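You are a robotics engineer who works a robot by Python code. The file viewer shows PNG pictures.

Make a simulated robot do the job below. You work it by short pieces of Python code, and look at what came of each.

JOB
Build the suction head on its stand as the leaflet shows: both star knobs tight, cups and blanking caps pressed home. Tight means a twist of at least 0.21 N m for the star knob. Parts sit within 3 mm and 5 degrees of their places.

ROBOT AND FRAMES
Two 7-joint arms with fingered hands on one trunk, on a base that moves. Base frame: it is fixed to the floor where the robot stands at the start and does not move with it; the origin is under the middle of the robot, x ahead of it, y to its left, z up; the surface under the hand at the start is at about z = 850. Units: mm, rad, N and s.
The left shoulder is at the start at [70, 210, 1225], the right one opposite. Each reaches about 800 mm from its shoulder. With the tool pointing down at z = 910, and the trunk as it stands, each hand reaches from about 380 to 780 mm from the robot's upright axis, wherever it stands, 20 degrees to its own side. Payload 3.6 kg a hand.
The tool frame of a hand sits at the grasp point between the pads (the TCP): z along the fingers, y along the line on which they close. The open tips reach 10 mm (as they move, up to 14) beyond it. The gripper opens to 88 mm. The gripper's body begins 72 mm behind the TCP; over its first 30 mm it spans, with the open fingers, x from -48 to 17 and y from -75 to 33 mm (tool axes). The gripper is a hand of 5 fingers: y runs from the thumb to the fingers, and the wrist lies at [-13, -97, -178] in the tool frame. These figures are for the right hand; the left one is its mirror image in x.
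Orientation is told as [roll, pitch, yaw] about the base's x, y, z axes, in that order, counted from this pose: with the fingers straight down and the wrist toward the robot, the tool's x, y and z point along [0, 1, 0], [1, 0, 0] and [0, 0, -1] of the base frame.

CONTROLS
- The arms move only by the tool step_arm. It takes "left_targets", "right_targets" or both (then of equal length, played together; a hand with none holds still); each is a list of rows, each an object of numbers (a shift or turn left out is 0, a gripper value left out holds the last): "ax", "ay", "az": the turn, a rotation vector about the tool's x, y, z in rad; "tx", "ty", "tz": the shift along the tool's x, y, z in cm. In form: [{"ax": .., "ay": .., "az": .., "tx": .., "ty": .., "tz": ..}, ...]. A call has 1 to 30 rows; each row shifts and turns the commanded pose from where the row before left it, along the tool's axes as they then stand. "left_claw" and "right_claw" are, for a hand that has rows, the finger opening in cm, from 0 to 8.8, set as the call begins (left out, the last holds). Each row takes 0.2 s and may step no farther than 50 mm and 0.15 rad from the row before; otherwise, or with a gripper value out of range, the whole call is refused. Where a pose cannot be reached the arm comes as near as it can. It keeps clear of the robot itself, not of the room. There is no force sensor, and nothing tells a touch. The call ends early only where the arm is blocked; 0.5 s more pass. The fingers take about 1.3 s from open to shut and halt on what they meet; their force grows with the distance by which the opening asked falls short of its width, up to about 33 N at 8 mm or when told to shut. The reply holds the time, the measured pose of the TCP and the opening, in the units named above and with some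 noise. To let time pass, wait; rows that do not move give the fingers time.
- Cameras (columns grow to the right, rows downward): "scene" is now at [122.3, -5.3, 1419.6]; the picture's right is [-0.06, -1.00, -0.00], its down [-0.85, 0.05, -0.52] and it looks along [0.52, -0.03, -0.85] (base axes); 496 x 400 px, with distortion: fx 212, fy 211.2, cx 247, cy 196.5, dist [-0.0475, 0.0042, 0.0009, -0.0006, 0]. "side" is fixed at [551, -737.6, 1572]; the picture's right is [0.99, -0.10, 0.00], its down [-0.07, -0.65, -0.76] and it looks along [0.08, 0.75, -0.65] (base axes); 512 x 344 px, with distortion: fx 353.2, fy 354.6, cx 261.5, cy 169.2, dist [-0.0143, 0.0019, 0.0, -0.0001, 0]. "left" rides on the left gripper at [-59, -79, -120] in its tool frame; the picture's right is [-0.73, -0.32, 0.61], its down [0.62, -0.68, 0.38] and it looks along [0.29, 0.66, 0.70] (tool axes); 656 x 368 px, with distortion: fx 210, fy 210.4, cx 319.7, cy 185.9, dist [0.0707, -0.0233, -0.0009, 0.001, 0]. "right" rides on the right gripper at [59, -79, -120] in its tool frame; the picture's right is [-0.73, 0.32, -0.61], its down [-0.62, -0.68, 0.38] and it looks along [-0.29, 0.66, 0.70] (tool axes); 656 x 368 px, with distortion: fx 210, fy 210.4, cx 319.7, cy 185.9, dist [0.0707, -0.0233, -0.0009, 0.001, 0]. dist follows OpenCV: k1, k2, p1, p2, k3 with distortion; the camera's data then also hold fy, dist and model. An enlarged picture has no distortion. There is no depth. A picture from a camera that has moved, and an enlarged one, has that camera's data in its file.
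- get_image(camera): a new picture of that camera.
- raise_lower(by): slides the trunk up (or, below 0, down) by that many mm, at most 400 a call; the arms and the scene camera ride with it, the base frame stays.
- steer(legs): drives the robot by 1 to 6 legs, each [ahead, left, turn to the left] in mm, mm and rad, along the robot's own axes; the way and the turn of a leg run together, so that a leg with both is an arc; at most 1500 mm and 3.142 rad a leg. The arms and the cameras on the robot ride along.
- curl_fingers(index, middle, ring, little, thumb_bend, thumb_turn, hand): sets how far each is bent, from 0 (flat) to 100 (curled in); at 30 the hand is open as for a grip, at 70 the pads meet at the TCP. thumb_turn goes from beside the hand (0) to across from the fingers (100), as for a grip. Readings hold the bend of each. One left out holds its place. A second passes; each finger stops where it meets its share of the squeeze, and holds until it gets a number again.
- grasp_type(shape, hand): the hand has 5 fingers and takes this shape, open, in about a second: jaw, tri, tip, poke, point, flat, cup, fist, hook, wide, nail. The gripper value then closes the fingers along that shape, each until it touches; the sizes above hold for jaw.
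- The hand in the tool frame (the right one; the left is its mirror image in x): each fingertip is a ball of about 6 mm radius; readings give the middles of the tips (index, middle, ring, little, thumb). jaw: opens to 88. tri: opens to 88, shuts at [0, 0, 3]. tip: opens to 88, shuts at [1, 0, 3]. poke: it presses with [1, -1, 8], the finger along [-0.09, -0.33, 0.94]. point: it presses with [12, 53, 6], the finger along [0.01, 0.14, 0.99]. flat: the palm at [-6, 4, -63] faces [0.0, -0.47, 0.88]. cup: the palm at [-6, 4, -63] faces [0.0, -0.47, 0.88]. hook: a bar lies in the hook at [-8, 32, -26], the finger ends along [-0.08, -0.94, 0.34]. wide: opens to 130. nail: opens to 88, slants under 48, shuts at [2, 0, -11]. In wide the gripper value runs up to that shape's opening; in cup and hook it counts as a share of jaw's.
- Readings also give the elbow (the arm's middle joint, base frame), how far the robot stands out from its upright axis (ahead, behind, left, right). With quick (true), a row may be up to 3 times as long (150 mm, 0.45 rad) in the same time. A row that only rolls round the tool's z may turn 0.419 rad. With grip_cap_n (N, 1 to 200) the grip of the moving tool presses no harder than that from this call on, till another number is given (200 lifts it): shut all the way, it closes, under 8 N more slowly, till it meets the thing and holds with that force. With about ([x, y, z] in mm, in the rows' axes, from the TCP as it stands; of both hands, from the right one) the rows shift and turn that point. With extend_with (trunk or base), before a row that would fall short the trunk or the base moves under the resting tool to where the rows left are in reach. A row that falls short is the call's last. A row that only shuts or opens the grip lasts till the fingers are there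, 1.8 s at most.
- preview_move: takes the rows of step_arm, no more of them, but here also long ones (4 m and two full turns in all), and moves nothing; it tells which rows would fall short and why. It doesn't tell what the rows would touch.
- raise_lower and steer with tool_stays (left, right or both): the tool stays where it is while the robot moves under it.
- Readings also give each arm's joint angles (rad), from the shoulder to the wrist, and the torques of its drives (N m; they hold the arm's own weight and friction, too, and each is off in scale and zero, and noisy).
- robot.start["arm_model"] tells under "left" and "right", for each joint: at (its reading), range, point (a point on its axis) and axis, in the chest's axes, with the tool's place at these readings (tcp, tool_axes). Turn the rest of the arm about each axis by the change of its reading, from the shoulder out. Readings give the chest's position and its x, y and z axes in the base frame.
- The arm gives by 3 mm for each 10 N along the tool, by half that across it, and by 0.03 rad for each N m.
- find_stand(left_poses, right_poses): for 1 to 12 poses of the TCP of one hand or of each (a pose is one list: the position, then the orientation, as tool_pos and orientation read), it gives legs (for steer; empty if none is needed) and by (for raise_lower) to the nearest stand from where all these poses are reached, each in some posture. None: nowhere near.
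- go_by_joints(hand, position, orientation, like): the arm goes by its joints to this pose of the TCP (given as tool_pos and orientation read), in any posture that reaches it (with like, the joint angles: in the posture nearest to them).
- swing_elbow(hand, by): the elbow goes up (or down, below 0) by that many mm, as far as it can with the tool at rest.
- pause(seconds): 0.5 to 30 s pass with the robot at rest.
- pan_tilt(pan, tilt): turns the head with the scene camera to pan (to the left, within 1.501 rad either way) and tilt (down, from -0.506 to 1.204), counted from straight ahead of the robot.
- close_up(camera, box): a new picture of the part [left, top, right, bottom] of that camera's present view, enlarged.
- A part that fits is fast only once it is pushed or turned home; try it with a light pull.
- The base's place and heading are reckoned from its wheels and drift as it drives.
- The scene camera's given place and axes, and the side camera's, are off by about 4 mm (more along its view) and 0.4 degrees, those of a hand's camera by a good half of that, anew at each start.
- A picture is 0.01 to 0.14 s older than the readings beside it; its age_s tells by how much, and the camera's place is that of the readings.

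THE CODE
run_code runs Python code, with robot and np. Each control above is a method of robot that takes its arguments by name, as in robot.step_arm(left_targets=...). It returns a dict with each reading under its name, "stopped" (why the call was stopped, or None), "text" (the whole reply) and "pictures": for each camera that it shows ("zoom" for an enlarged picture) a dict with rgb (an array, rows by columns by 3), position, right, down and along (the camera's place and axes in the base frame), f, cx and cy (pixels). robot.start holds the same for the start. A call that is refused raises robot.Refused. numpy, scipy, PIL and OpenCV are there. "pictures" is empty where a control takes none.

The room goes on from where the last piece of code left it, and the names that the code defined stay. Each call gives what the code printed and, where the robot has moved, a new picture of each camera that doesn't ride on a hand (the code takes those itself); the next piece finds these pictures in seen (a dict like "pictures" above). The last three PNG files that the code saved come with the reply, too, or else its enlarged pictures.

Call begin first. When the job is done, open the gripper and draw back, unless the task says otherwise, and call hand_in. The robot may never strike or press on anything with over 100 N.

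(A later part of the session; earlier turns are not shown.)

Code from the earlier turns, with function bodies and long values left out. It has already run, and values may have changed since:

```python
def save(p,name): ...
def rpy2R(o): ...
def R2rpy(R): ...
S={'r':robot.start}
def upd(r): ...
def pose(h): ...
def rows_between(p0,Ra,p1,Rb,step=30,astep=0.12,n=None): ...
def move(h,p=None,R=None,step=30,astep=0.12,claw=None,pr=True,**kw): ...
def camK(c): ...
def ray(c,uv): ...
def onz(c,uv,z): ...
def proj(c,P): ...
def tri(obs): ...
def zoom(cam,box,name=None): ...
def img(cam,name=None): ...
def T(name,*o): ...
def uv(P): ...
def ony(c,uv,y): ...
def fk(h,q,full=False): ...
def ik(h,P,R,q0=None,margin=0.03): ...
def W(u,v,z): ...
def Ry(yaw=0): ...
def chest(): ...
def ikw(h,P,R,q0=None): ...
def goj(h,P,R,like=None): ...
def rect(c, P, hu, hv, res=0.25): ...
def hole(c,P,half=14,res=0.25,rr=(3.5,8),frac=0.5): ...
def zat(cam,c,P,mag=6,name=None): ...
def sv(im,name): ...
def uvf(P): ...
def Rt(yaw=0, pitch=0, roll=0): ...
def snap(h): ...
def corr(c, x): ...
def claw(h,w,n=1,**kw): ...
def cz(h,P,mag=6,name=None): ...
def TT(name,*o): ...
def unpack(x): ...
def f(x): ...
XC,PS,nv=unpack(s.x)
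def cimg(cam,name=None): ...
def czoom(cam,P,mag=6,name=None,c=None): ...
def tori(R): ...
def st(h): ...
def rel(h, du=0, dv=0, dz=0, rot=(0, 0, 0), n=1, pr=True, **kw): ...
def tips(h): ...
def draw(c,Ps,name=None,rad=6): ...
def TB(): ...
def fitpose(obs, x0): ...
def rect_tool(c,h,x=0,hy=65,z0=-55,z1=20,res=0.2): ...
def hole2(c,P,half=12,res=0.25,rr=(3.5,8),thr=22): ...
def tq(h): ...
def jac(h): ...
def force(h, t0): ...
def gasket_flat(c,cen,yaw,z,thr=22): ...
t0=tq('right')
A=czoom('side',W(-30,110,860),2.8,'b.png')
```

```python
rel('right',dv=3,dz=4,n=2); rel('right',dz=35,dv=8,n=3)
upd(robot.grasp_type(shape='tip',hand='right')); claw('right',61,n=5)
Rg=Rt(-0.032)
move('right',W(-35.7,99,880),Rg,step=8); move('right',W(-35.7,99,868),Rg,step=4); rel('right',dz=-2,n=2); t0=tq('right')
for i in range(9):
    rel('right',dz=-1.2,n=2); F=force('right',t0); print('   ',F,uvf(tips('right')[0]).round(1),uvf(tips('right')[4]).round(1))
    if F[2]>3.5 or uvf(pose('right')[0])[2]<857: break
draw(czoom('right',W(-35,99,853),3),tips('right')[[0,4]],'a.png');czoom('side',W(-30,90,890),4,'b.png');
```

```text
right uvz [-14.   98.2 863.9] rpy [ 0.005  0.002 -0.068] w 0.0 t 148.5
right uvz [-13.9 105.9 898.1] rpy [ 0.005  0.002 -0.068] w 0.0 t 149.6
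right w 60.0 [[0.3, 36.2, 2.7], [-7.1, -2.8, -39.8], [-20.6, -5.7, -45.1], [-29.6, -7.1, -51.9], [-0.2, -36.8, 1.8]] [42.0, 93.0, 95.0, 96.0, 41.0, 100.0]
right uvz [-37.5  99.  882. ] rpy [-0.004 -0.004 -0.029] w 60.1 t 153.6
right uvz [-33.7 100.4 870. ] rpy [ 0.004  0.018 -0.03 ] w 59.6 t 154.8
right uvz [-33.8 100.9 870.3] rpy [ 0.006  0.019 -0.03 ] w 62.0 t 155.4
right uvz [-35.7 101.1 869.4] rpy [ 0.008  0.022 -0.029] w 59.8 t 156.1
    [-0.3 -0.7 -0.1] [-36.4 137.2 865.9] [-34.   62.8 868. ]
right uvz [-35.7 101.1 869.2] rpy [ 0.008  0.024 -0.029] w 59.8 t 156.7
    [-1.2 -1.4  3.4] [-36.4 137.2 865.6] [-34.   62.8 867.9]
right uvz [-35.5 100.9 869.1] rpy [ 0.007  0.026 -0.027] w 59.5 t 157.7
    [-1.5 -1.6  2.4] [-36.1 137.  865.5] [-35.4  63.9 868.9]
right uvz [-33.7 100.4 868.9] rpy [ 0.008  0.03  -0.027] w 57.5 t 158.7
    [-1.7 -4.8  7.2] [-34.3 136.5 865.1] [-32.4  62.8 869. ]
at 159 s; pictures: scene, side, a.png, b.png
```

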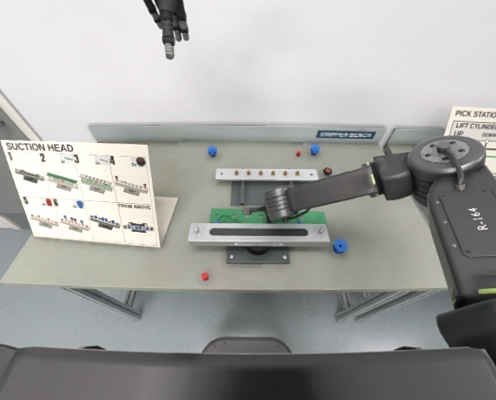

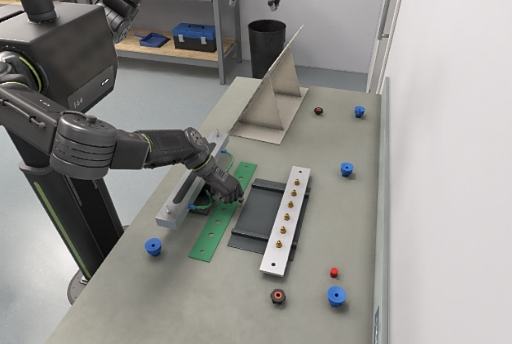

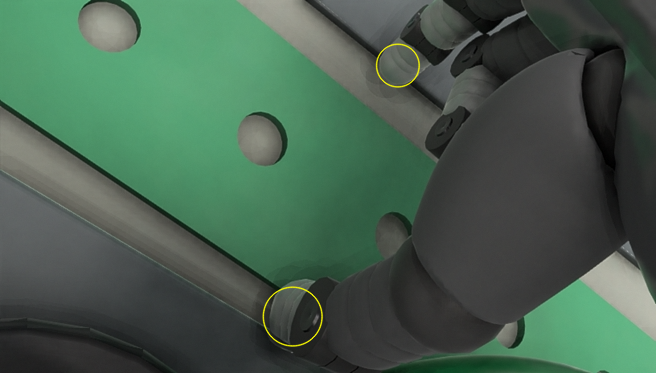

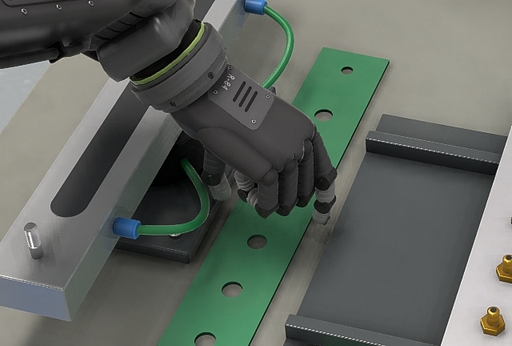

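```python
rel('right',dz=30,dv=5,n=3); print(S['r']['chest position'])
D=czoom('side',W(-168,0,935),6); 
print(proj(D,PS[11]),proj(D,PS[15]),proj(D,PS[13])); draw(D,PS[[11,13,15]],'a.png',rad=2)
A=czoom('side',W(-30,60,860),6,'b.png'); H=cimg('right','c.png')
```

```text
right uvz [-35.6 104.  889.5] rpy [ 0.004  0.006 -0.031] w 61.2 t 159.9
[78.2, 207.5, 1224.7]
[248.593 143.092] [176.718 211.963] [297.091 238.433]
at 160 s; pictures: scene, side, a.png, b.png, c.png
```

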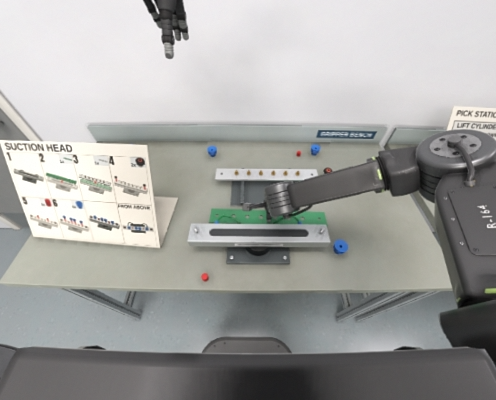

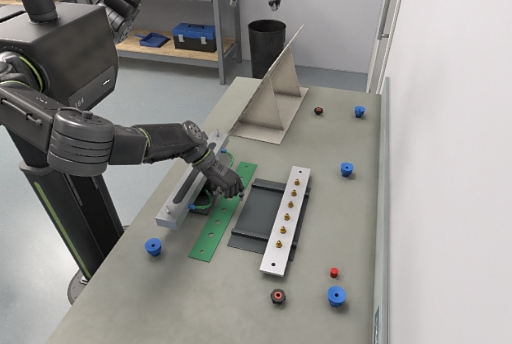

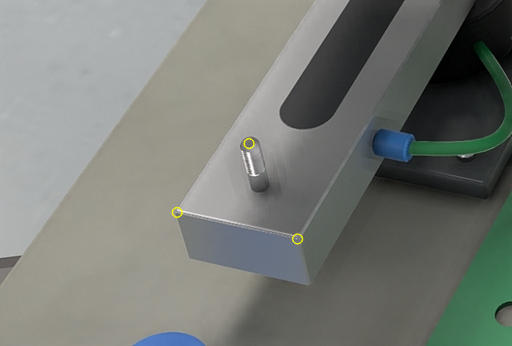

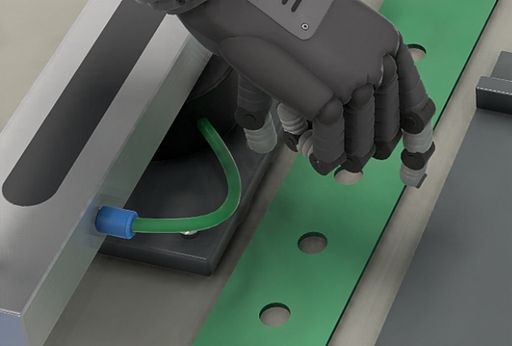

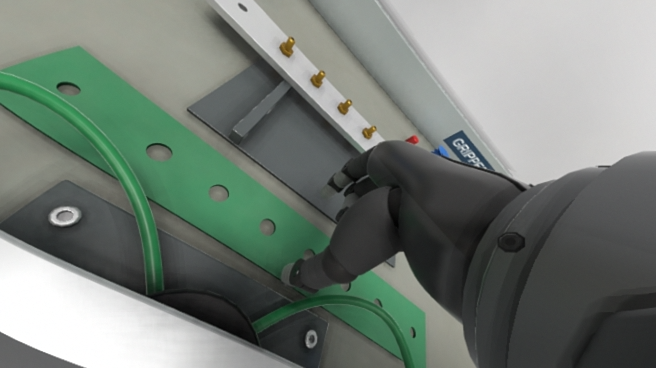

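```python
print('foot',uvf(onz(A,(209,276),850)),uvf(onz(A,(207,259),860)))
cen,yw=gasket_flat(czoom('side',W(-30,110,860),2.8),(-35,98),-0.03,853)
hp=np.array([cen[0]-113.1*np.cos(yw),cen[1]+113.1*np.sin(yw)]); print(hp)
move('right',W(-40,115,980),Rt())
upd(robot.grasp_type(shape='poke',hand='right')); upd(robot.pause(seconds=1))
move('right',W(hp[0],hp[1]+10,980),Rt())
move('right',W(hp[0]-1.5,hp[1]+3,900),Rt(),step=15);move('right',W(hp[0]-1.5,hp[1],872),Rt(),step=8);move('right',W(hp[0]-1.5,hp[1],865),Rt(),step=4); t0=tq('right')
for i in range(8):
    rel('right',dz=-1.2,n=2); F=force('right',t0); print('   ',F,uvf(tips('right')[0]).round(1))
    if F[2]>4.5 or uvf(pose('right')[0])[2]<857.8: break
draw(czoom('right',W(*hp,853),4),tips('right')[[0]],'a.png');czoom('side',W(*hp,890),4,'b.png');
```

```text
foot [-88.33   58.698 850.   ] [-87.071  58.347 860.   ]
centre [-35.8  98.2] yaw -0.03 scale 1.0 n 5 res 0.39
[-148.873   94.861]
right uvz [-38.  116.4 980.7] rpy [ 0.    -0.001  0.001] w 61.5 t 161.3
right uvz [-151.3  102.9  978.6] rpy [ 0.    -0.001  0.001] w 0.1 t 165.6
right uvz [-147.9   99.1  899.3] rpy [-0.001  0.    -0.002] w 0.1 t 167.5
right uvz [-150.2   94.8  873.9] rpy [-0.002  0.001  0.   ] w 0.1 t 168.7
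right uvz [-149.3   93.6  864.7] rpy [ 0.     0.    -0.002] w 0.1 t 169.7
right uvz [-149.4   95.4  863.2] rpy [0. 0. 0.] w 0.1 t 170.1
    [ 0.1  0.5 -0.3] [-147.4   95.5  861.2]
right uvz [-150.1   95.5  861.9] rpy [0. 0. 0.] w 0.1 t 170.6
    [-0.2 -0.2  0.7] [-148.1   95.6  859.9]
right uvz [-150.    95.1  860.7] rpy [0. 0. 0.] w 0.1 t 171.3
    [ 0.2  0.3 -0.5] [-148.    95.2  858.7]
right uvz [-151.1   95.   859.6] rpy [0. 0. 0.] w 0.1 t 172.0
    [-0.2 -0.2  0.7] [-149.1   95.1  857.6]
right uvz [-150.6   93.7  858.6] rpy [ 0.    -0.002  0.   ] w 0.1 t 173.0
    [ 0.7  4.4 -0.1] [-148.5   93.7  855.3]
right uvz [-150.8   93.8  858. ] rpy [-0.    -0.002 -0.001] w 0.1 t 173.6
    [-0.3  1.2  2. ] [-149.7   92.9  856. ]
right uvz [-150.3   93.8  858.3] rpy [-0.    -0.002 -0.001] w 0.1 t 174.3
    [-0.7  2.1  3.8] [-149.2   92.9  856.3]
right uvz [-150.1   93.9  858.9] rpy [ 0.    -0.003 -0.001] w 0.1 t 175.0
    [-1.2  1.3  9.7] [-147.8   91.5  856.9]
at 175 s; pictures: scene, side, a.png, b.png
```

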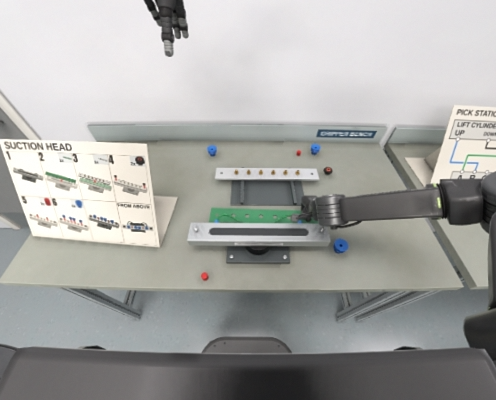

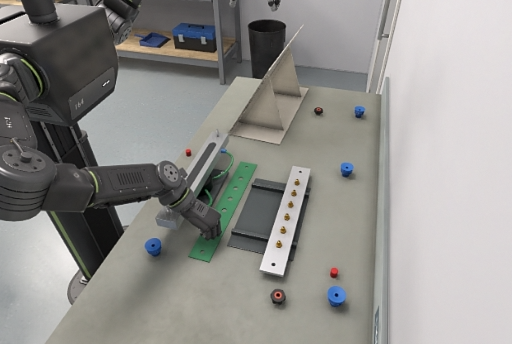

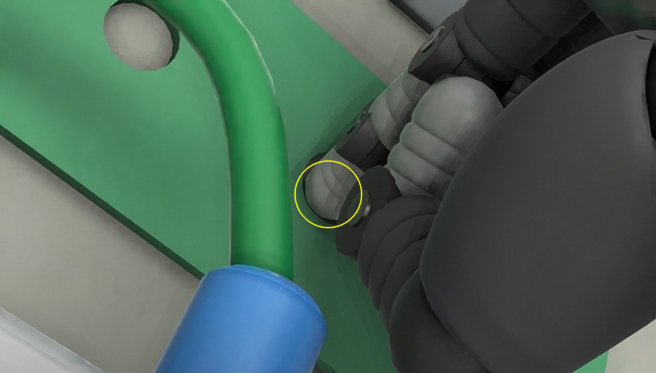

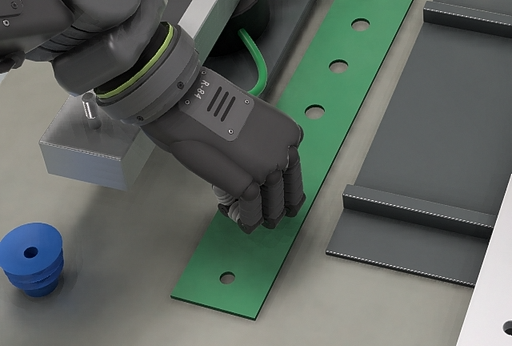

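```python
rel('right',dz=3.2,n=2); print(force('right',t0)); t1=tq('right')
rel('right',du=-40,dv=7,n=8); print(force('right',t1))
A=czoom('side',W(-100,110,860),2.8,'a.png');gasket_flat(A,(-74,102),0.0,853)
```

```text
right uvz [-149.1   93.7  858.9] rpy [ 0.    -0.001  0.   ] w 0.1 t 175.7
[0.4 1.  1.8]
right uvz [-191.1  101.   858.4] rpy [ 0.    -0.001  0.   ] w 0.1 t 177.9
[ 0.9 -1.5  2.4]
centre [-71.4 100.3] yaw -0.0134 scale 1.0004 n 6 res 0.33
at 178 s; pictures: scene, side, a.png
```

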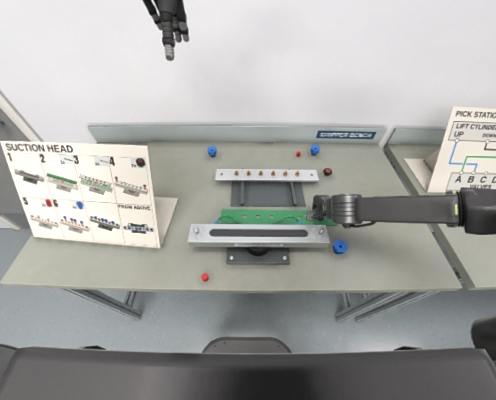

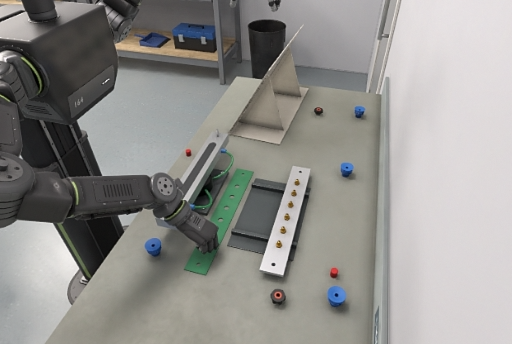

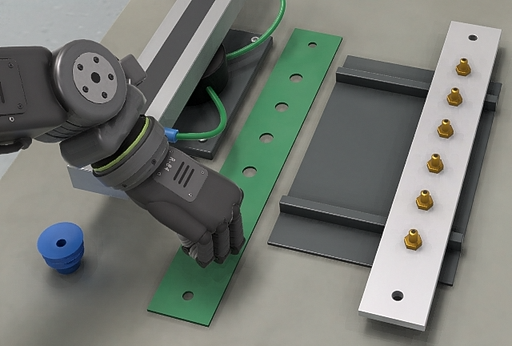

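```python
rel('right',du=-150,dv=8,n=25); print(force('right',t1))
rel('right',du=3,dz=5,n=2); rel('right',dz=50,n=3)
A=czoom('side',W(-200,110,860),2.5,'a.png');cen,yw=gasket_flat(A,(-221,105),0.0,853)
```

```text
right uvz [-339.6  108.8  857.4] rpy [ 0.    -0.002  0.   ] w 0.1 t 183.5
[ 0.1 -4.6  6. ]
right uvz [-337.9  109.1  862.2] rpy [ 0.     0.    -0.002] w 0.1 t 184.4
right uvz [-337.5  108.8  912.1] rpy [0.001 0.    0.   ] w 0.1 t 185.5
centre [-221.6  106.4] yaw 0.004 scale 1.0009 n 5 res 0.2
at 186 s; pictures: scene, side, a.png
```

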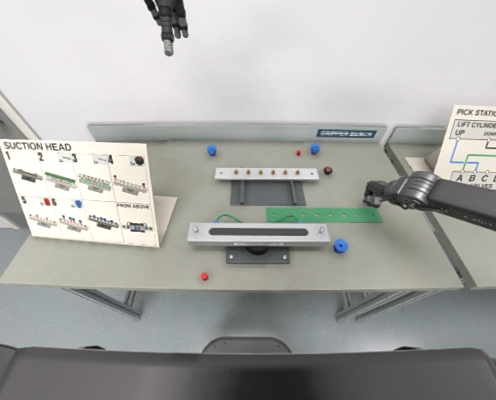

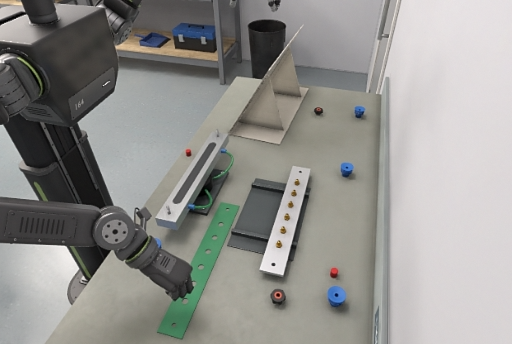

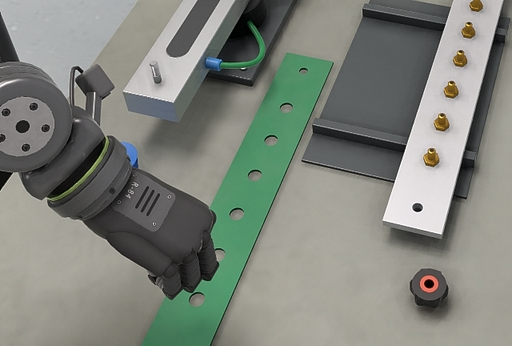

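```python
upd(robot.grasp_type(shape='tip',hand='right')); claw('right',62,n=5)
move('right',W(-221.6,110,912),Rt())
move('right',W(-221.6,106.4,880),Rt(),step=8); move('right',W(-221.6,106.4,868),Rt(),step=4); rel('right',dz=-2,n=2); t0=tq('right')
for i in range(9):
    rel('right',dz=-1.2,n=2); F=force('right',t0); print('   ',F,uvf(tips('right')[0]).round(1),uvf(tips('right')[4]).round(1))
    if F[2]>4.5 or uvf(pose('right')[0])[2]<857: break
draw(czoom('right',W(-221.6,106,853),3),tips('right')[[0,4]],'a.png');czoom('side',W(-221.6,90,890),4,'b.png');
```

```text
right w 62.6 [[1.0, 37.2, 3.7], [-7.6, -3.4, -39.9], [-21.3, -5.6, -45.9], [-31.2, -7.1, -52.2], [-0.8, -38.8, 2.2]] [41.0, 93.0, 95.0, 96.0, 42.0, 99.0]
right uvz [-220.9  110.4  914.5] rpy [-0.001  0.001 -0.003] w 62.6 t 189.6
right uvz [-224.1  105.3  878.4] rpy [0.    0.002 0.   ] w 62.6 t 191.0
right uvz [-219.3  108.2  868. ] rpy [-0.001  0.001 -0.001] w 62.6 t 192.0
right uvz [-220.5  106.4  866.3] rpy [ 0.    -0.001  0.   ] w 62.6 t 192.5
right uvz [-220.   107.5  865. ] rpy [ 0.    -0.001  0.   ] w 62.6 t 193.2
    [ 0.2  0.5 -0.6] [-219.   144.7  861.3] [-220.8   68.7  862.8]
right uvz [-220.2  107.2  863.6] rpy [ 0.001  0.    -0.002] w 62.6 t 193.7
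    [ 0.2  0.3 -0.7] [-219.3  144.4  859.9] [-220.9   68.4  861.4]
right uvz [-219.7  107.6  862.5] rpy [-0.001  0.001 -0.001] w 62.6 t 194.5
    [ 0.1  1.4 -1.4] [-218.8  144.8  858.8] [-220.5   68.8  860.3]
right uvz [-220.9  108.7  860.7] rpy [-0.001  0.001 -0.001] w 62.6 t 195.4
    [ 0.1  0.7 -0.2] [-220.   145.9  857. ] [-221.7   69.9  858.5]
right uvz [-218.7  107.7  860.7] rpy [-0.001  0.001 -0.001] w 62.6 t 195.8
    [ 0.4  1.1 -1.1] [-217.7  144.9  857. ] [-219.5   68.9  858.5]
right uvz [-219.2  107.8  859.5] rpy [-0.001 -0.001 -0.001] w 63.4 t 196.4
    [0.7 0.9 0.8] [-218.7  144.1  855.7] [-220.    69.   857.3]
right uvz [-219.2  108.   859.3] rpy [-0.001 -0.004 -0.001] w 63.4 t 197.0
    [0.7 0.3 5.5] [-219.9  145.6  856.3] [-220.    69.2  856.9]
at 197 s; pictures: scene, side, a.png, b.png
```

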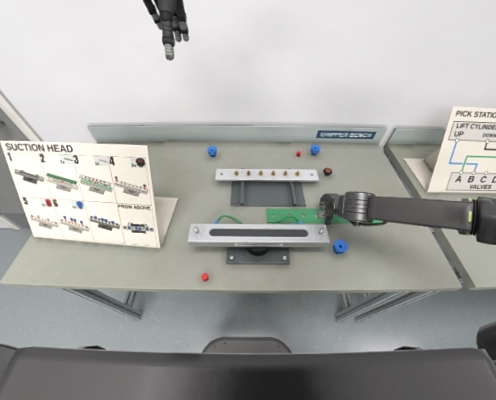

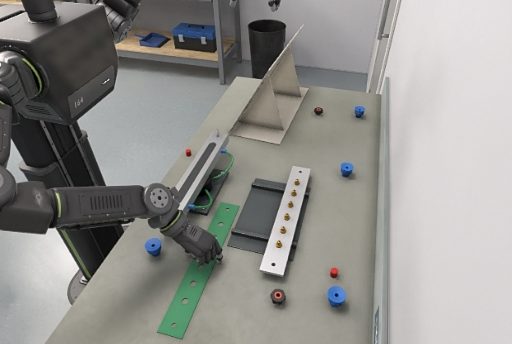

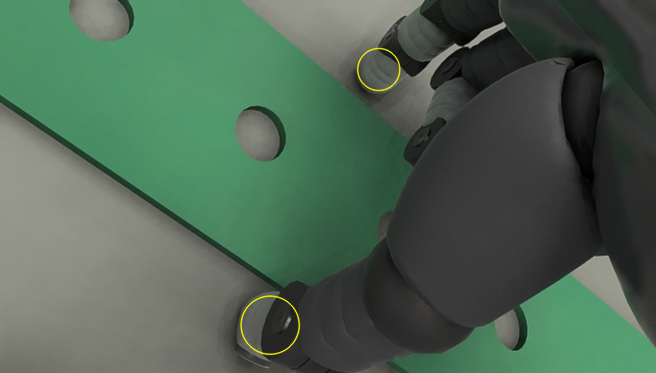

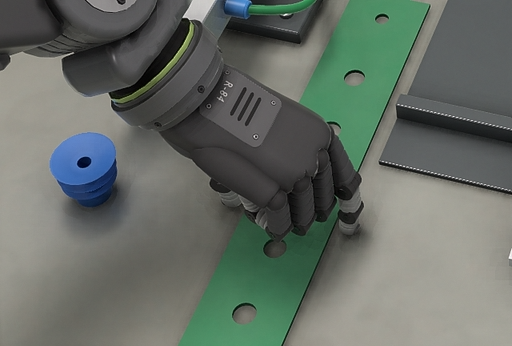

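```python
rel('right',du=-1.5,dv=-0.8,dz=0.5,n=2)
claw('right',46,n=6,grip_cap_n=12); st('right'); print(force('right',t0))
draw(czoom('right',W(-221.6,106,853),3),tips('right')[[0,4]],'a.png')
rel('right',dz=10,n=6); print(S['r']['right_fingertips'])
draw(czoom('right',W(-221.6,106,863),3),tips('right')[[0,4]],'b.png');A=czoom('side',W(-221.6,106,860),2.3,'c.png');
```

```text
right uvz [-220.6  106.1  858.9] rpy [-0.001  0.001 -0.001] w 58.4 t 198.0
right w 40.4 [[0.0, 26.1, 2.7], [-6.2, -2.6, -45.9], [-20.1, -5.1, -50.9], [-29.5, -6.4, -56.3], [0.2, -26.8, 0.9]] [51.0, 98.0, 99.0, 100.0, 51.0, 100.0]
right uvz [-221.9  106.5  861.2] rpy [ 0.003 -0.006  0.   ] w 40.4 t 199.8
[0.6 2.6 6.2]
right uvz [-220.9  105.4  867.8] rpy [ 0.003 -0.006  0.   ] w 44.7 t 201.5
[[-0.4, 29.4, 3.0], [-7.2, -3.1, -39.5], [-20.6, -6.0, -46.5], [-31.3, -5.0, -51.7], [0.3, -30.0, 2.1]]
at 202 s; pictures: scene, side, a.png, b.png, c.png
```

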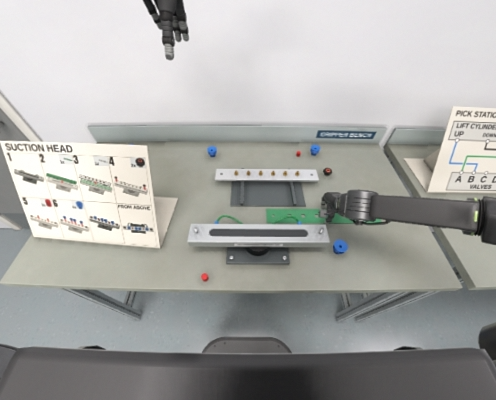

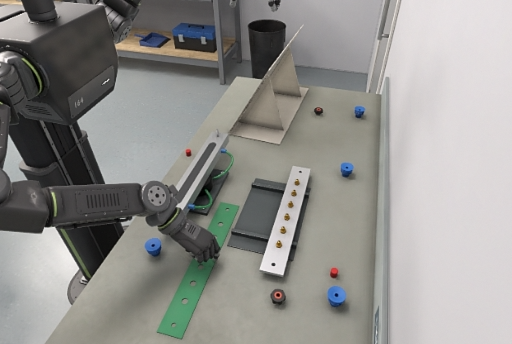

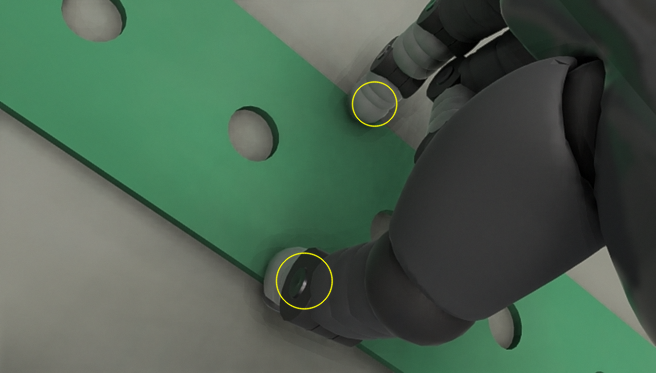

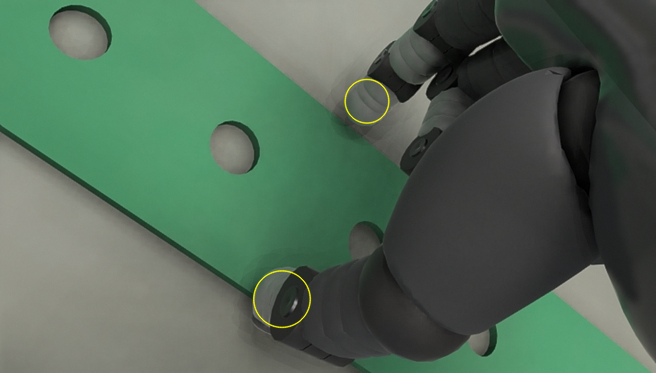

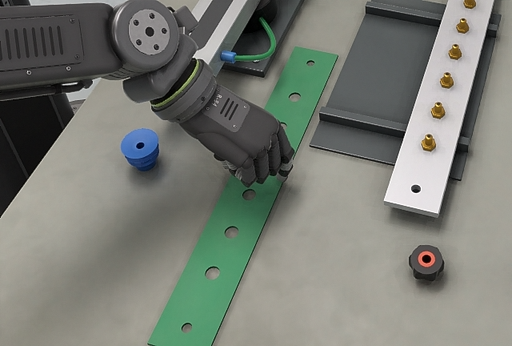

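```python
cen,yw=gasket_flat(A,(-221,105),0.0,853)
claw('right',55,n=4,grip_cap_n=4)
move('right',W(cen[0],cen[1],866),Rt(yw),step=4); t0=tq('right')
def down(h,t0,zmin,Fmax,dz=1.2,nmax=12,pr=True):
    for i in range(nmax):
        rel(h,dz=-dz,n=2,pr=False); F=force(h,t0); p=uvf(pose(h)[0])
        if pr: print('   ',p.round(1),tori(pose(h)[1]).round(3),'F',F,'w',S['r'][h+'_width'])
        if F[2]>Fmax or p[2]<zmin: break
    return F
down('right',t0,857,7)
print([uvf(t).round(1) for t in tips('right')[[0,4]]])
draw(czoom('right',W(-221.6,106,853),3),tips('right')[[0,4]],'a.png')
claw('right',44,n=6,grip_cap_n=4); st('right'); print(force('right',t0))
draw(czoom('right',W(-221.6,106,853),3),tips('right')[[0,4]],'b.png');
```

```text
centre [-221.6  105.6] yaw 0.0021 scale 1.0015 n 6 res 0.49
right w 53.5 [[0.2, 33.3, 2.6], [-7.2, -3.1, -39.5], [-20.6, -6.0, -46.5], [-31.3, -5.0, -51.7], [0.9, -33.6, 1.7]] [45.0, 93.0, 95.0, 96.0, 47.0, 100.0]
right uvz [-221.5  106.5  865.3] rpy [ 0.002  0.003 -0.002] w 53.5 t 203.5
    [-221.7  106.1  864.6] [ 0.002  0.003 -0.002] F [ 0.2 -0.4  0.2] w 53.5
    [-222.1  105.8  864.1] [ 0.002  0.003 -0.002] F [ 0.2 -0.4  0.5] w 53.5
    [-222.8  106.6  862.1] [ 0.002  0.003 -0.002] F [ 0.3 -0.4 -0.1] w 53.5
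    [-223.   105.3  861.8] [ 0.002  0.003 -0.002] F [-0.1  0.   0.1] w 53.5
    [-222.5  107.   861.7] [ 0.002  0.003 -0.002] F [ 0.1 -0.7  0.3] w 53.5
    [-223.7  106.1  860.7] [ 0.002  0.001 -0.002] F [ 0.1 -0.6  1.2] w 53.5
    [-222.3  107.6  860.4] [ 0.003  0.001 -0.002] F [-0.7  0.2  3. ] w 53.4
    [-222.5  108.   860.8] [ 0.003 -0.001 -0.002] F [-0.2  0.2  6.9] w 60.2
    [-221.7  107.2  861. ] [ 0.003 -0.001 -0.002] F [-0.6  1.1 10.2] w 55.2
[array([-222.1,  137.6,  857.4]), array([-221.9,   75. ,  858.2])]
right w 52.4 [[-0.6, 31.0, 2.5], [-6.1, -2.2, -45.8], [-20.7, -3.6, -52.1], [-30.8, -6.4, -56.6], [-0.2, -32.2, 2.8]] [47.0, 98.0, 100.0, 100.0, 45.0, 100.0]
right uvz [-221.8  107.2  860.9] rpy [ 0.003 -0.001 -0.002] w 52.4 t 211.3
[-0.6  1.1  9.7]
at 211 s; pictures: scene, side, a.png, b.png
```

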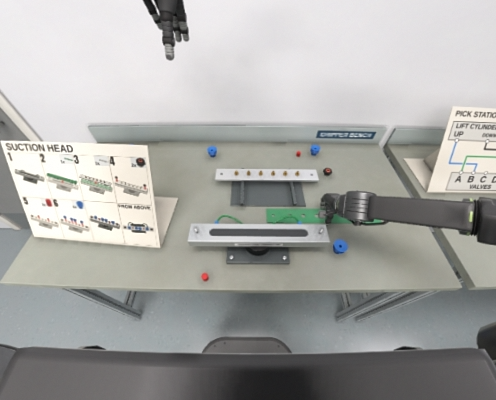

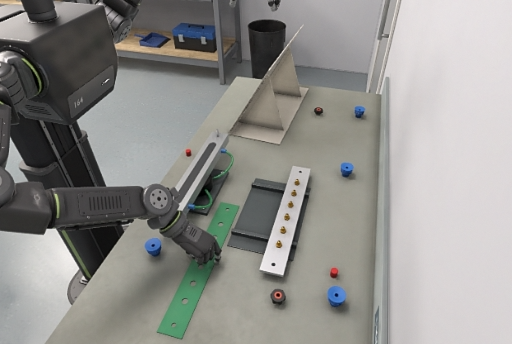

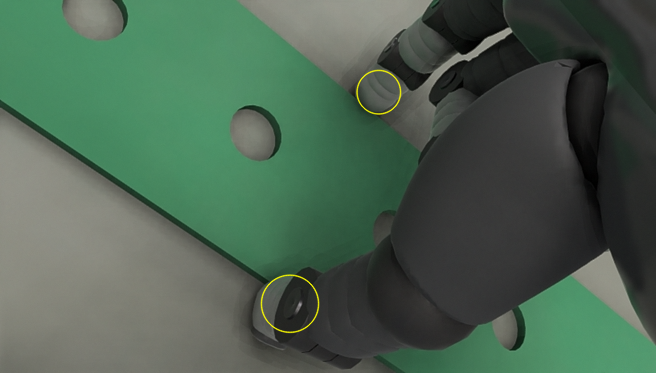

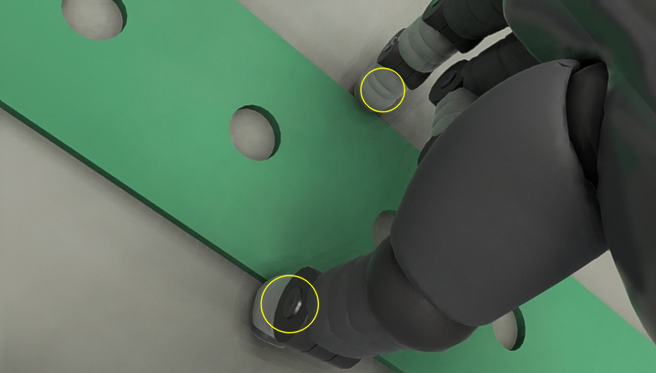

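```python
rel('right',dz=14,n=7); print(S['r']['right_fingertips'])
draw(czoom('right',W(-221.6,106,863),3),tips('right')[[0,4]],'b.png');A=czoom('side',W(-221.6,106,860),2.3,'c.png');
```

```text
right uvz [-222.5  105.8  870.4] rpy [ 0.003  0.004 -0.003] w 43.7 t 213.2
[[0.6, 28.0, 3.2], [-6.7, -2.4, -39.0], [-21.0, -5.5, -46.8], [-30.0, -6.9, -51.9], [-0.2, -29.6, 2.3]]
at 213 s; pictures: scene, side, b.png, c.png
```

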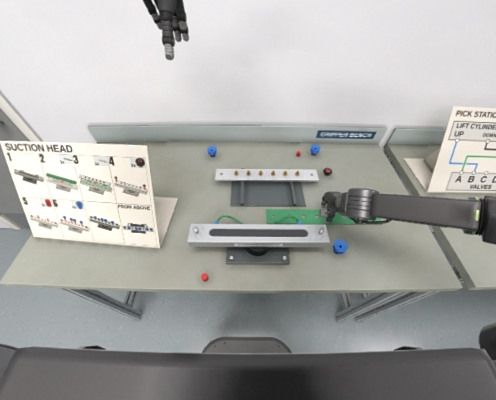

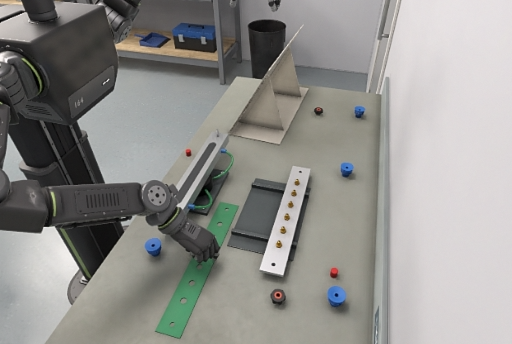

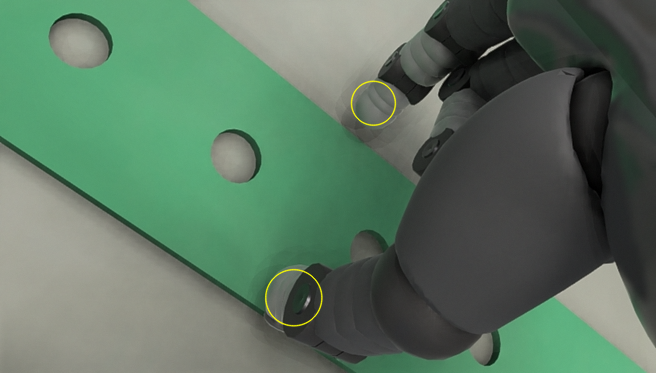

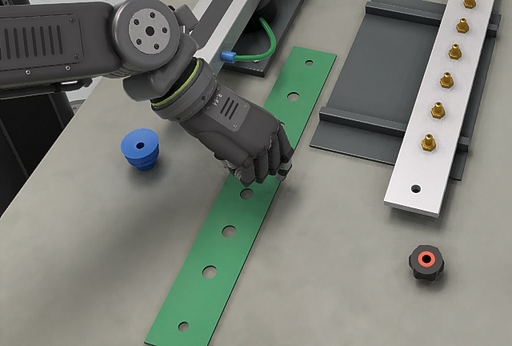

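```python
cen,yw=gasket_flat(A,(-221,105),0.0,853)
rel('right',dz=10,n=2)
upd(robot.grasp_type(shape='nail',hand='right')); claw('right',58,n=5,grip_cap_n=5)
move('right',W(cen[0],cen[1],870),Rt(yw),step=5);move('right',W(cen[0],cen[1],860),Rt(yw),step=4); t0=tq('right')
down('right',t0,846,4)
print([uvf(t).round(1) for t in tips('right')[[0,4]]])
draw(czoom('right',W(-221.6,106,853),3),tips('right')[[0,4]],'a.png');czoom('side',W(-221.6,106,870),6,'b.png');
G=corr(zoom('scene',[370,130,496,300],'c.png'),XC['s'])
```

```text
centre [-221.3  102.9] yaw -0.0023 scale 1.002 n 5 res 0.2
right uvz [-220.9  106.2  879.3] rpy [ 0.003  0.004 -0.003] w 43.8 t 213.9
right w 58.2 [[0.1, 35.2, -5.1], [-6.7, -2.4, -39.0], [-21.0, -5.5, -46.8], [-30.0, -6.9, -51.9], [-0.3, -34.6, -5.0]] [47.0, 93.0, 95.0, 96.0, 38.0, 100.0]
right uvz [-221.7  105.5  869.2] rpy [-0.004 -0.005 -0.003] w 58.2 t 217.8
right uvz [-223.1   99.8  859.8] rpy [ 0.004  0.005 -0.002] w 58.2 t 218.9
    [-222.1   99.9  859.7] [ 0.004  0.005 -0.002] F [ 0.3 -2.1  2. ] w 58.2
    [-221.4   99.9  857.6] [ 0.004  0.005 -0.002] F [ 0.2 -1.4  1.4] w 58.2
    [-221.7  100.2  857.1] [ 0.004  0.005 -0.002] F [-0.  -1.5  1.9] w 58.2
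    [-222.3   99.2  858.1] [ 0.004  0.005 -0.002] F [-0.3 -2.4  3. ] w 58.2
    [-221.9  100.1  854.9] [ 0.004  0.005 -0.002] F [ 0.  -2.1  2.2] w 58.2
    [-221.6  101.1  853.3] [ 0.004  0.005 -0.002] F [ 0.5 -0.4  0.4] w 58.2
    [-222.6  100.3  853.4] [ 0.004  0.003 -0.002] F [ 0.6 -1.   3.3] w 58.1
    [-222.8  100.2  853.3] [ 0.004  0.003 -0.002] F [ 0.6 -1.4  5.3] w 58.0
[array([-222.8,  135.4,  858.3]), array([-222.3,   65.1,  859.8])]
at 224 s; pictures: scene, side, a.png, b.png, c.png
```

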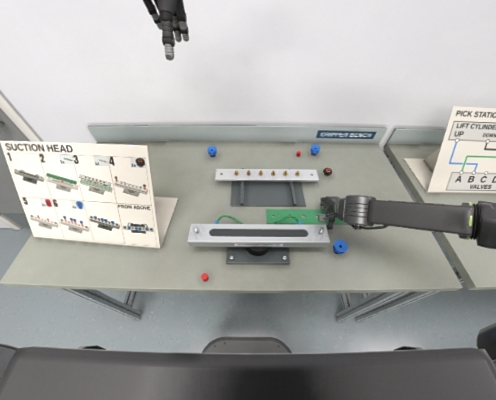

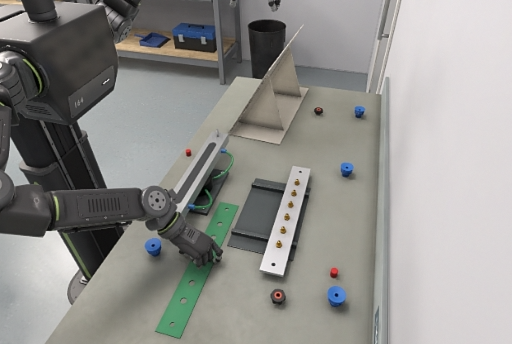

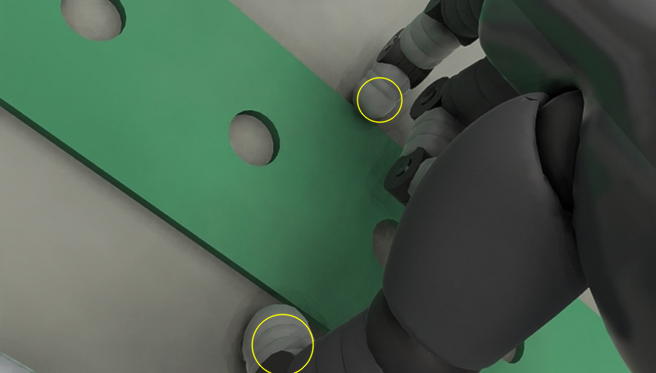

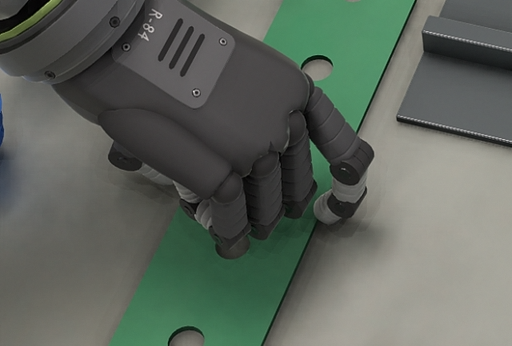

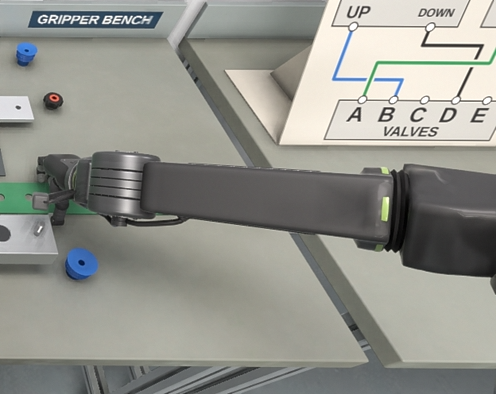

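```python
rel('right',dv=2,n=1)
r=rel('right',dz=-2,n=8,right_claw=4.4,grip_cap_n=5); upd(robot.pause(seconds=1.0)); st('right'); print(force('right',t0),np.array(S['r']['right_fingertips'])[[0,4]])
draw(czoom('right',W(-221.6,106,853),3),tips('right')[[0,4]],'a.png');czoom('side',W(-221.6,106,870),6,'b.png');
```

```text
right uvz [-222.9  100.9  853.2] rpy [ 0.004  0.003 -0.002] w 57.7 t 224.2
right uvz [-221.7  102.1  849.8] rpy [ 0.004  0.005 -0.002] w 43.6 t 226.0
right uvz [-221.7  102.2  849.8] rpy [ 0.004  0.005 -0.002] w 43.6 t 227.0
[ 0.3 -0.3  0.4] [[  0.1  28.4 -10.7]
 [  0.5 -29.  -11.6]]
at 227 s; pictures: scene, side, a.png, b.png
```

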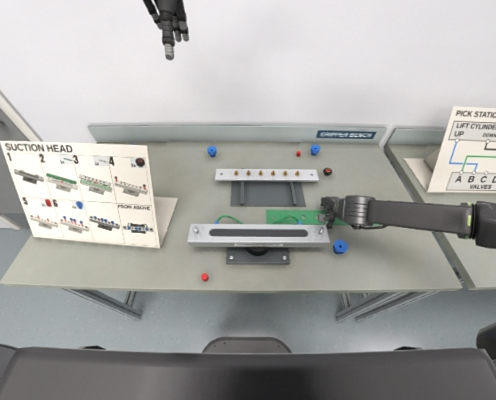

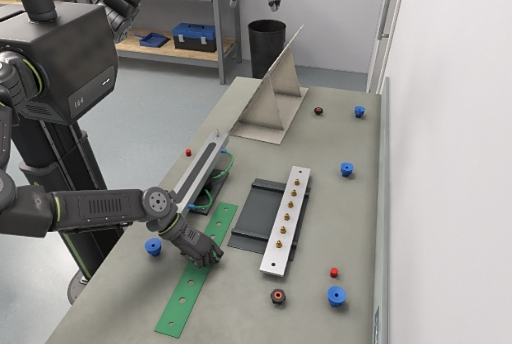

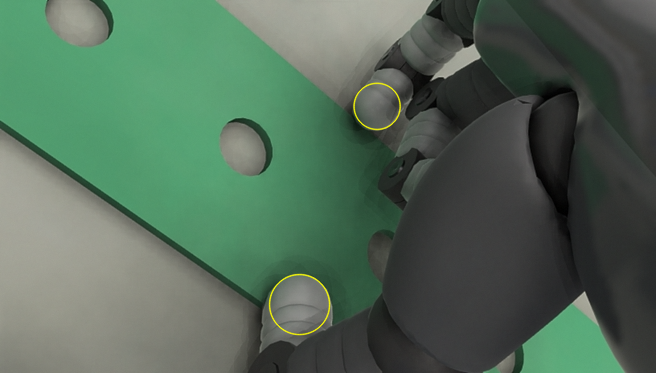

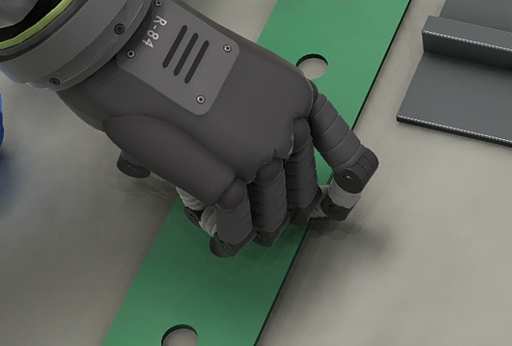

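```python
rel('right',dz=6,n=2)
A=czoom('side',W(-221.6,106,860),2.3);cen,yw=gasket_flat(A,(-221,103),0.0,853)
claw('right',52,n=5); st('right')
p=uvf(pose('right')[0]); rel('right',du=cen[0]-p[0],dv=cen[1]-p[1],dz=-2,n=2); t0=tq('right')
down('right',t0,843,6)
print([uvf(t).round(1) for t in tips('right')[[0,4]]])
draw(czoom('right',W(-221.6,106,853),3),tips('right')[[0,4]],'a.png')
r=rel('right',dz=-1.5,n=6,right_claw=4.0,grip_cap_n=5); upd(robot.pause(seconds=1.0)); st('right'); print(force('right',t0),np.array(S['r']['right_fingertips'])[[0,4]])
draw(czoom('right',W(-221.6,106,853),3),tips('right')[[0,4]],'b.png');czoom('side',W(-221.6,106,870),6,'c.png');
```

```text
right uvz [-222.4  101.4  854.4] rpy [ 0.004  0.003 -0.002] w 43.6 t 227.8
centre [-221.4  100.3] yaw -0.0046 scale 1.0014 n 5 res 0.51
right w 51.2 [[-0.4, 32.5, -7.3], [-7.2, -3.8, -38.7], [-21.6, -5.5, -45.7], [-30.2, -7.0, -50.4], [1.0, -33.3, -9.1]] [51.0, 93.0, 95.0, 96.0, 38.0, 100.0]
right uvz [-222.2  101.5  854.5] rpy [ 0.004  0.005 -0.002] w 51.2 t 229.1
right uvz [-221.9  101.4  852.6] rpy [ 0.004  0.005 -0.002] w 51.2 t 229.9
    [-221.   100.9  851.5] [ 0.004  0.005 -0.002] F [-0.1 -0.6  0.6] w 51.2
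    [-221.   100.1  851.1] [ 0.004  0.005 -0.002] F [ 0.  -1.2  1.6] w 51.2
    [-222.   100.7  849.4] [ 0.004  0.005 -0.002] F [ 0.3 -0.3  0.2] w 51.2
    [-221.6  101.3  848. ] [ 0.004  0.005 -0.002] F [-0.2  0.   0.7] w 51.2
    [-221.8  101.6  849.1] [ 0.004  0.001 -0.001] F [-0.3  1.2  1.9] w 50.9
    [-221.9  101.8  849.2] [ 0.004 -0.001 -0.001] F [0.4 1.2 4.3] w 50.6
    [-221.5  101.5  849.2] [ 0.004 -0.001 -0.003] F [-0.4 -0.7  9.6] w 50.9
[array([-221.7,  133.2,  857.1]), array([-221.3,   68.3,  858.7])]
right uvz [-221.7   99.2  846.5] rpy [ 0.004 -0.001 -0.003] w 49.1 t 235.8
right uvz [-221.7   99.3  846.5] rpy [ 0.004  0.001 -0.003] w 49.1 t 236.8
[-1.4  0.2  8.3] [[  0.3  31.3 -10.2]
 [ -0.2 -31.3 -11.9]]
at 237 s; pictures: scene, side, a.png, b.png, c.png
```

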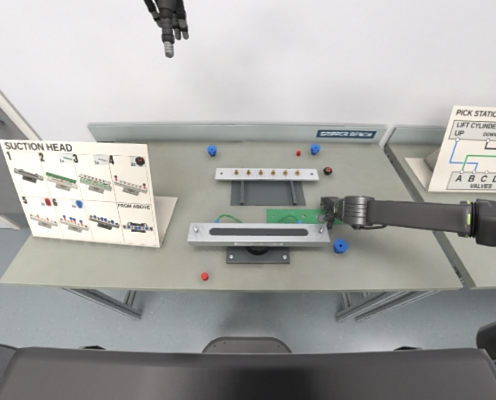

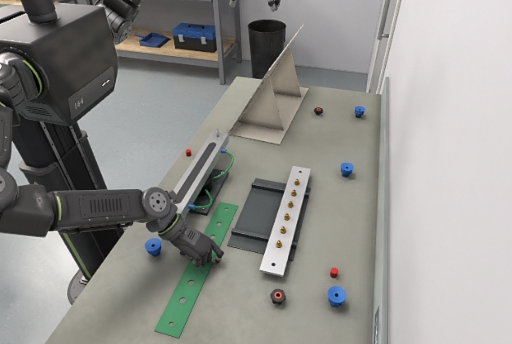

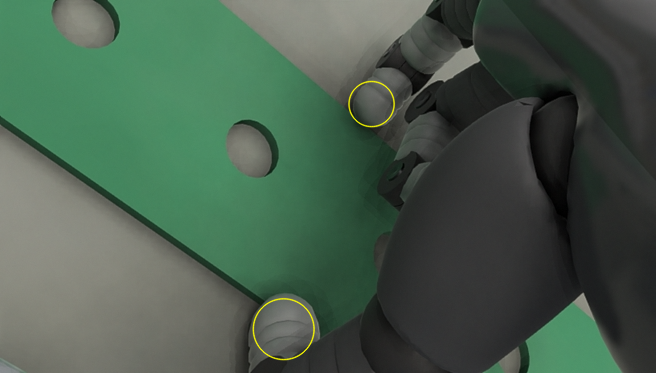

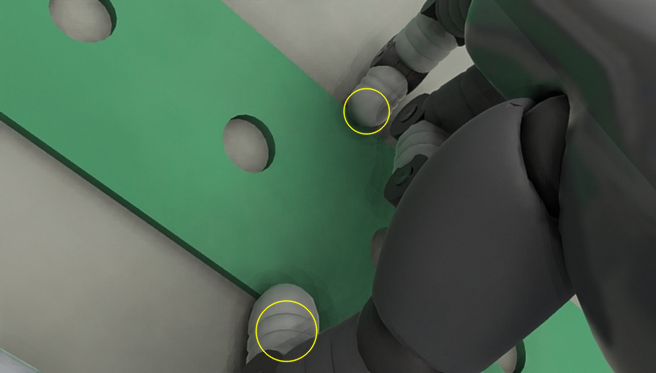

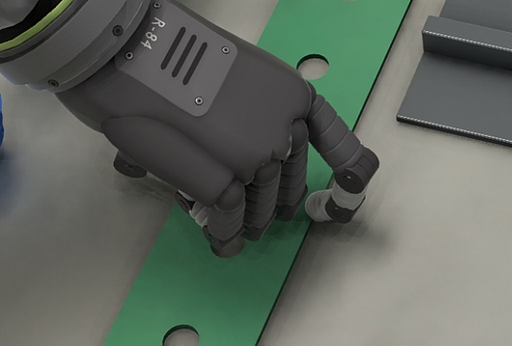

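```python
rel('right',dz=14,n=5); print(np.array(S['r']['right_fingertips'])[[0,4]])
draw(czoom('right',W(-221.6,106,863),3),tips('right')[[0,4]],'b.png');A=czoom('side',W(-221.6,106,860),2.3,'c.png');
```

```text
right uvz [-220.3  101.4  857.5] rpy [ 0.003  0.004 -0.002] w 38.8 t 238.4
[[  0.6  24.9 -11.1]
 [  1.7 -24.  -10.5]]
at 238 s; pictures: scene, side, b.png, c.png
```

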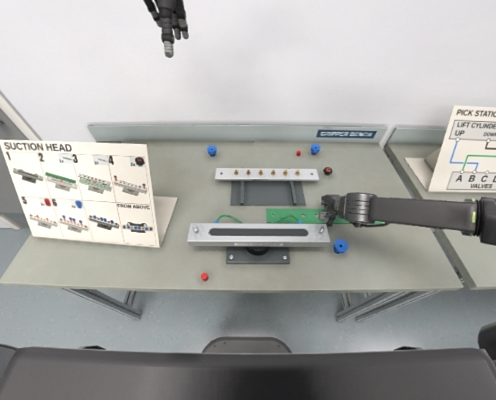

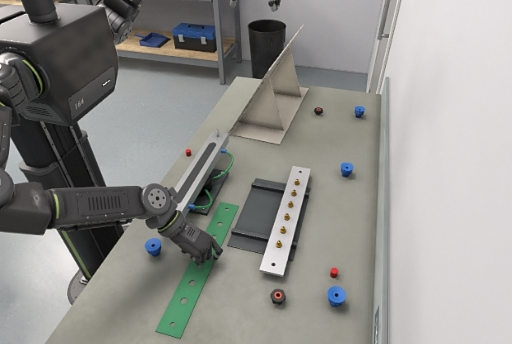

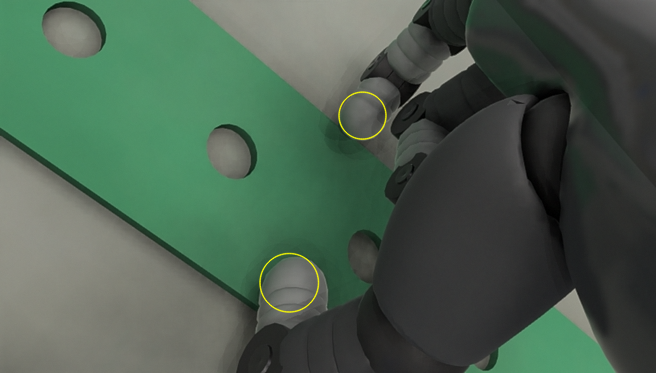

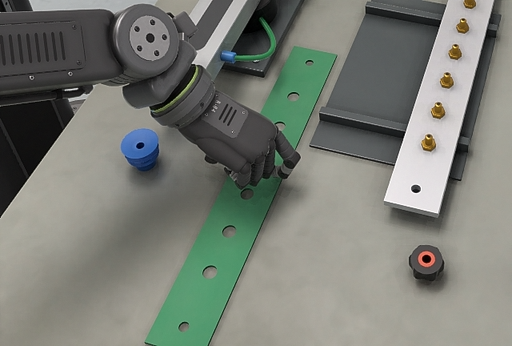

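```python
cen,yw=gasket_flat(A,(-221,103),0.0,853)
rel('right',dz=60,n=3); move('right',W(-330,120,1000),Rt())
move('right',W(-560,60,1020),Rt())
H=cimg('right','a.png'); C=cimg('scene')
sv(np.hstack([rect(c,W(-520,100,850),150,250,0.7)[0] for c in (H,C,G)]),'b.png')
```

```text
centre [-221.4  103.2] yaw -0.0021 scale 1.0019 n 4 res 0.49
right uvz [-220.9  100.8  915.4] rpy [ 0.003  0.002 -0.002] w 40.3 t 239.6
right uvz [-330.2  120.7 1001.7] rpy [-0.003  0.006 -0.003] w 40.3 t 241.2
right uvz [-481.8   80.6 1011.4] rpy [-0.004  0.    -0.007] w 40.3 t 242.9
at 243 s; pictures: scene, side, a.png, b.png
```

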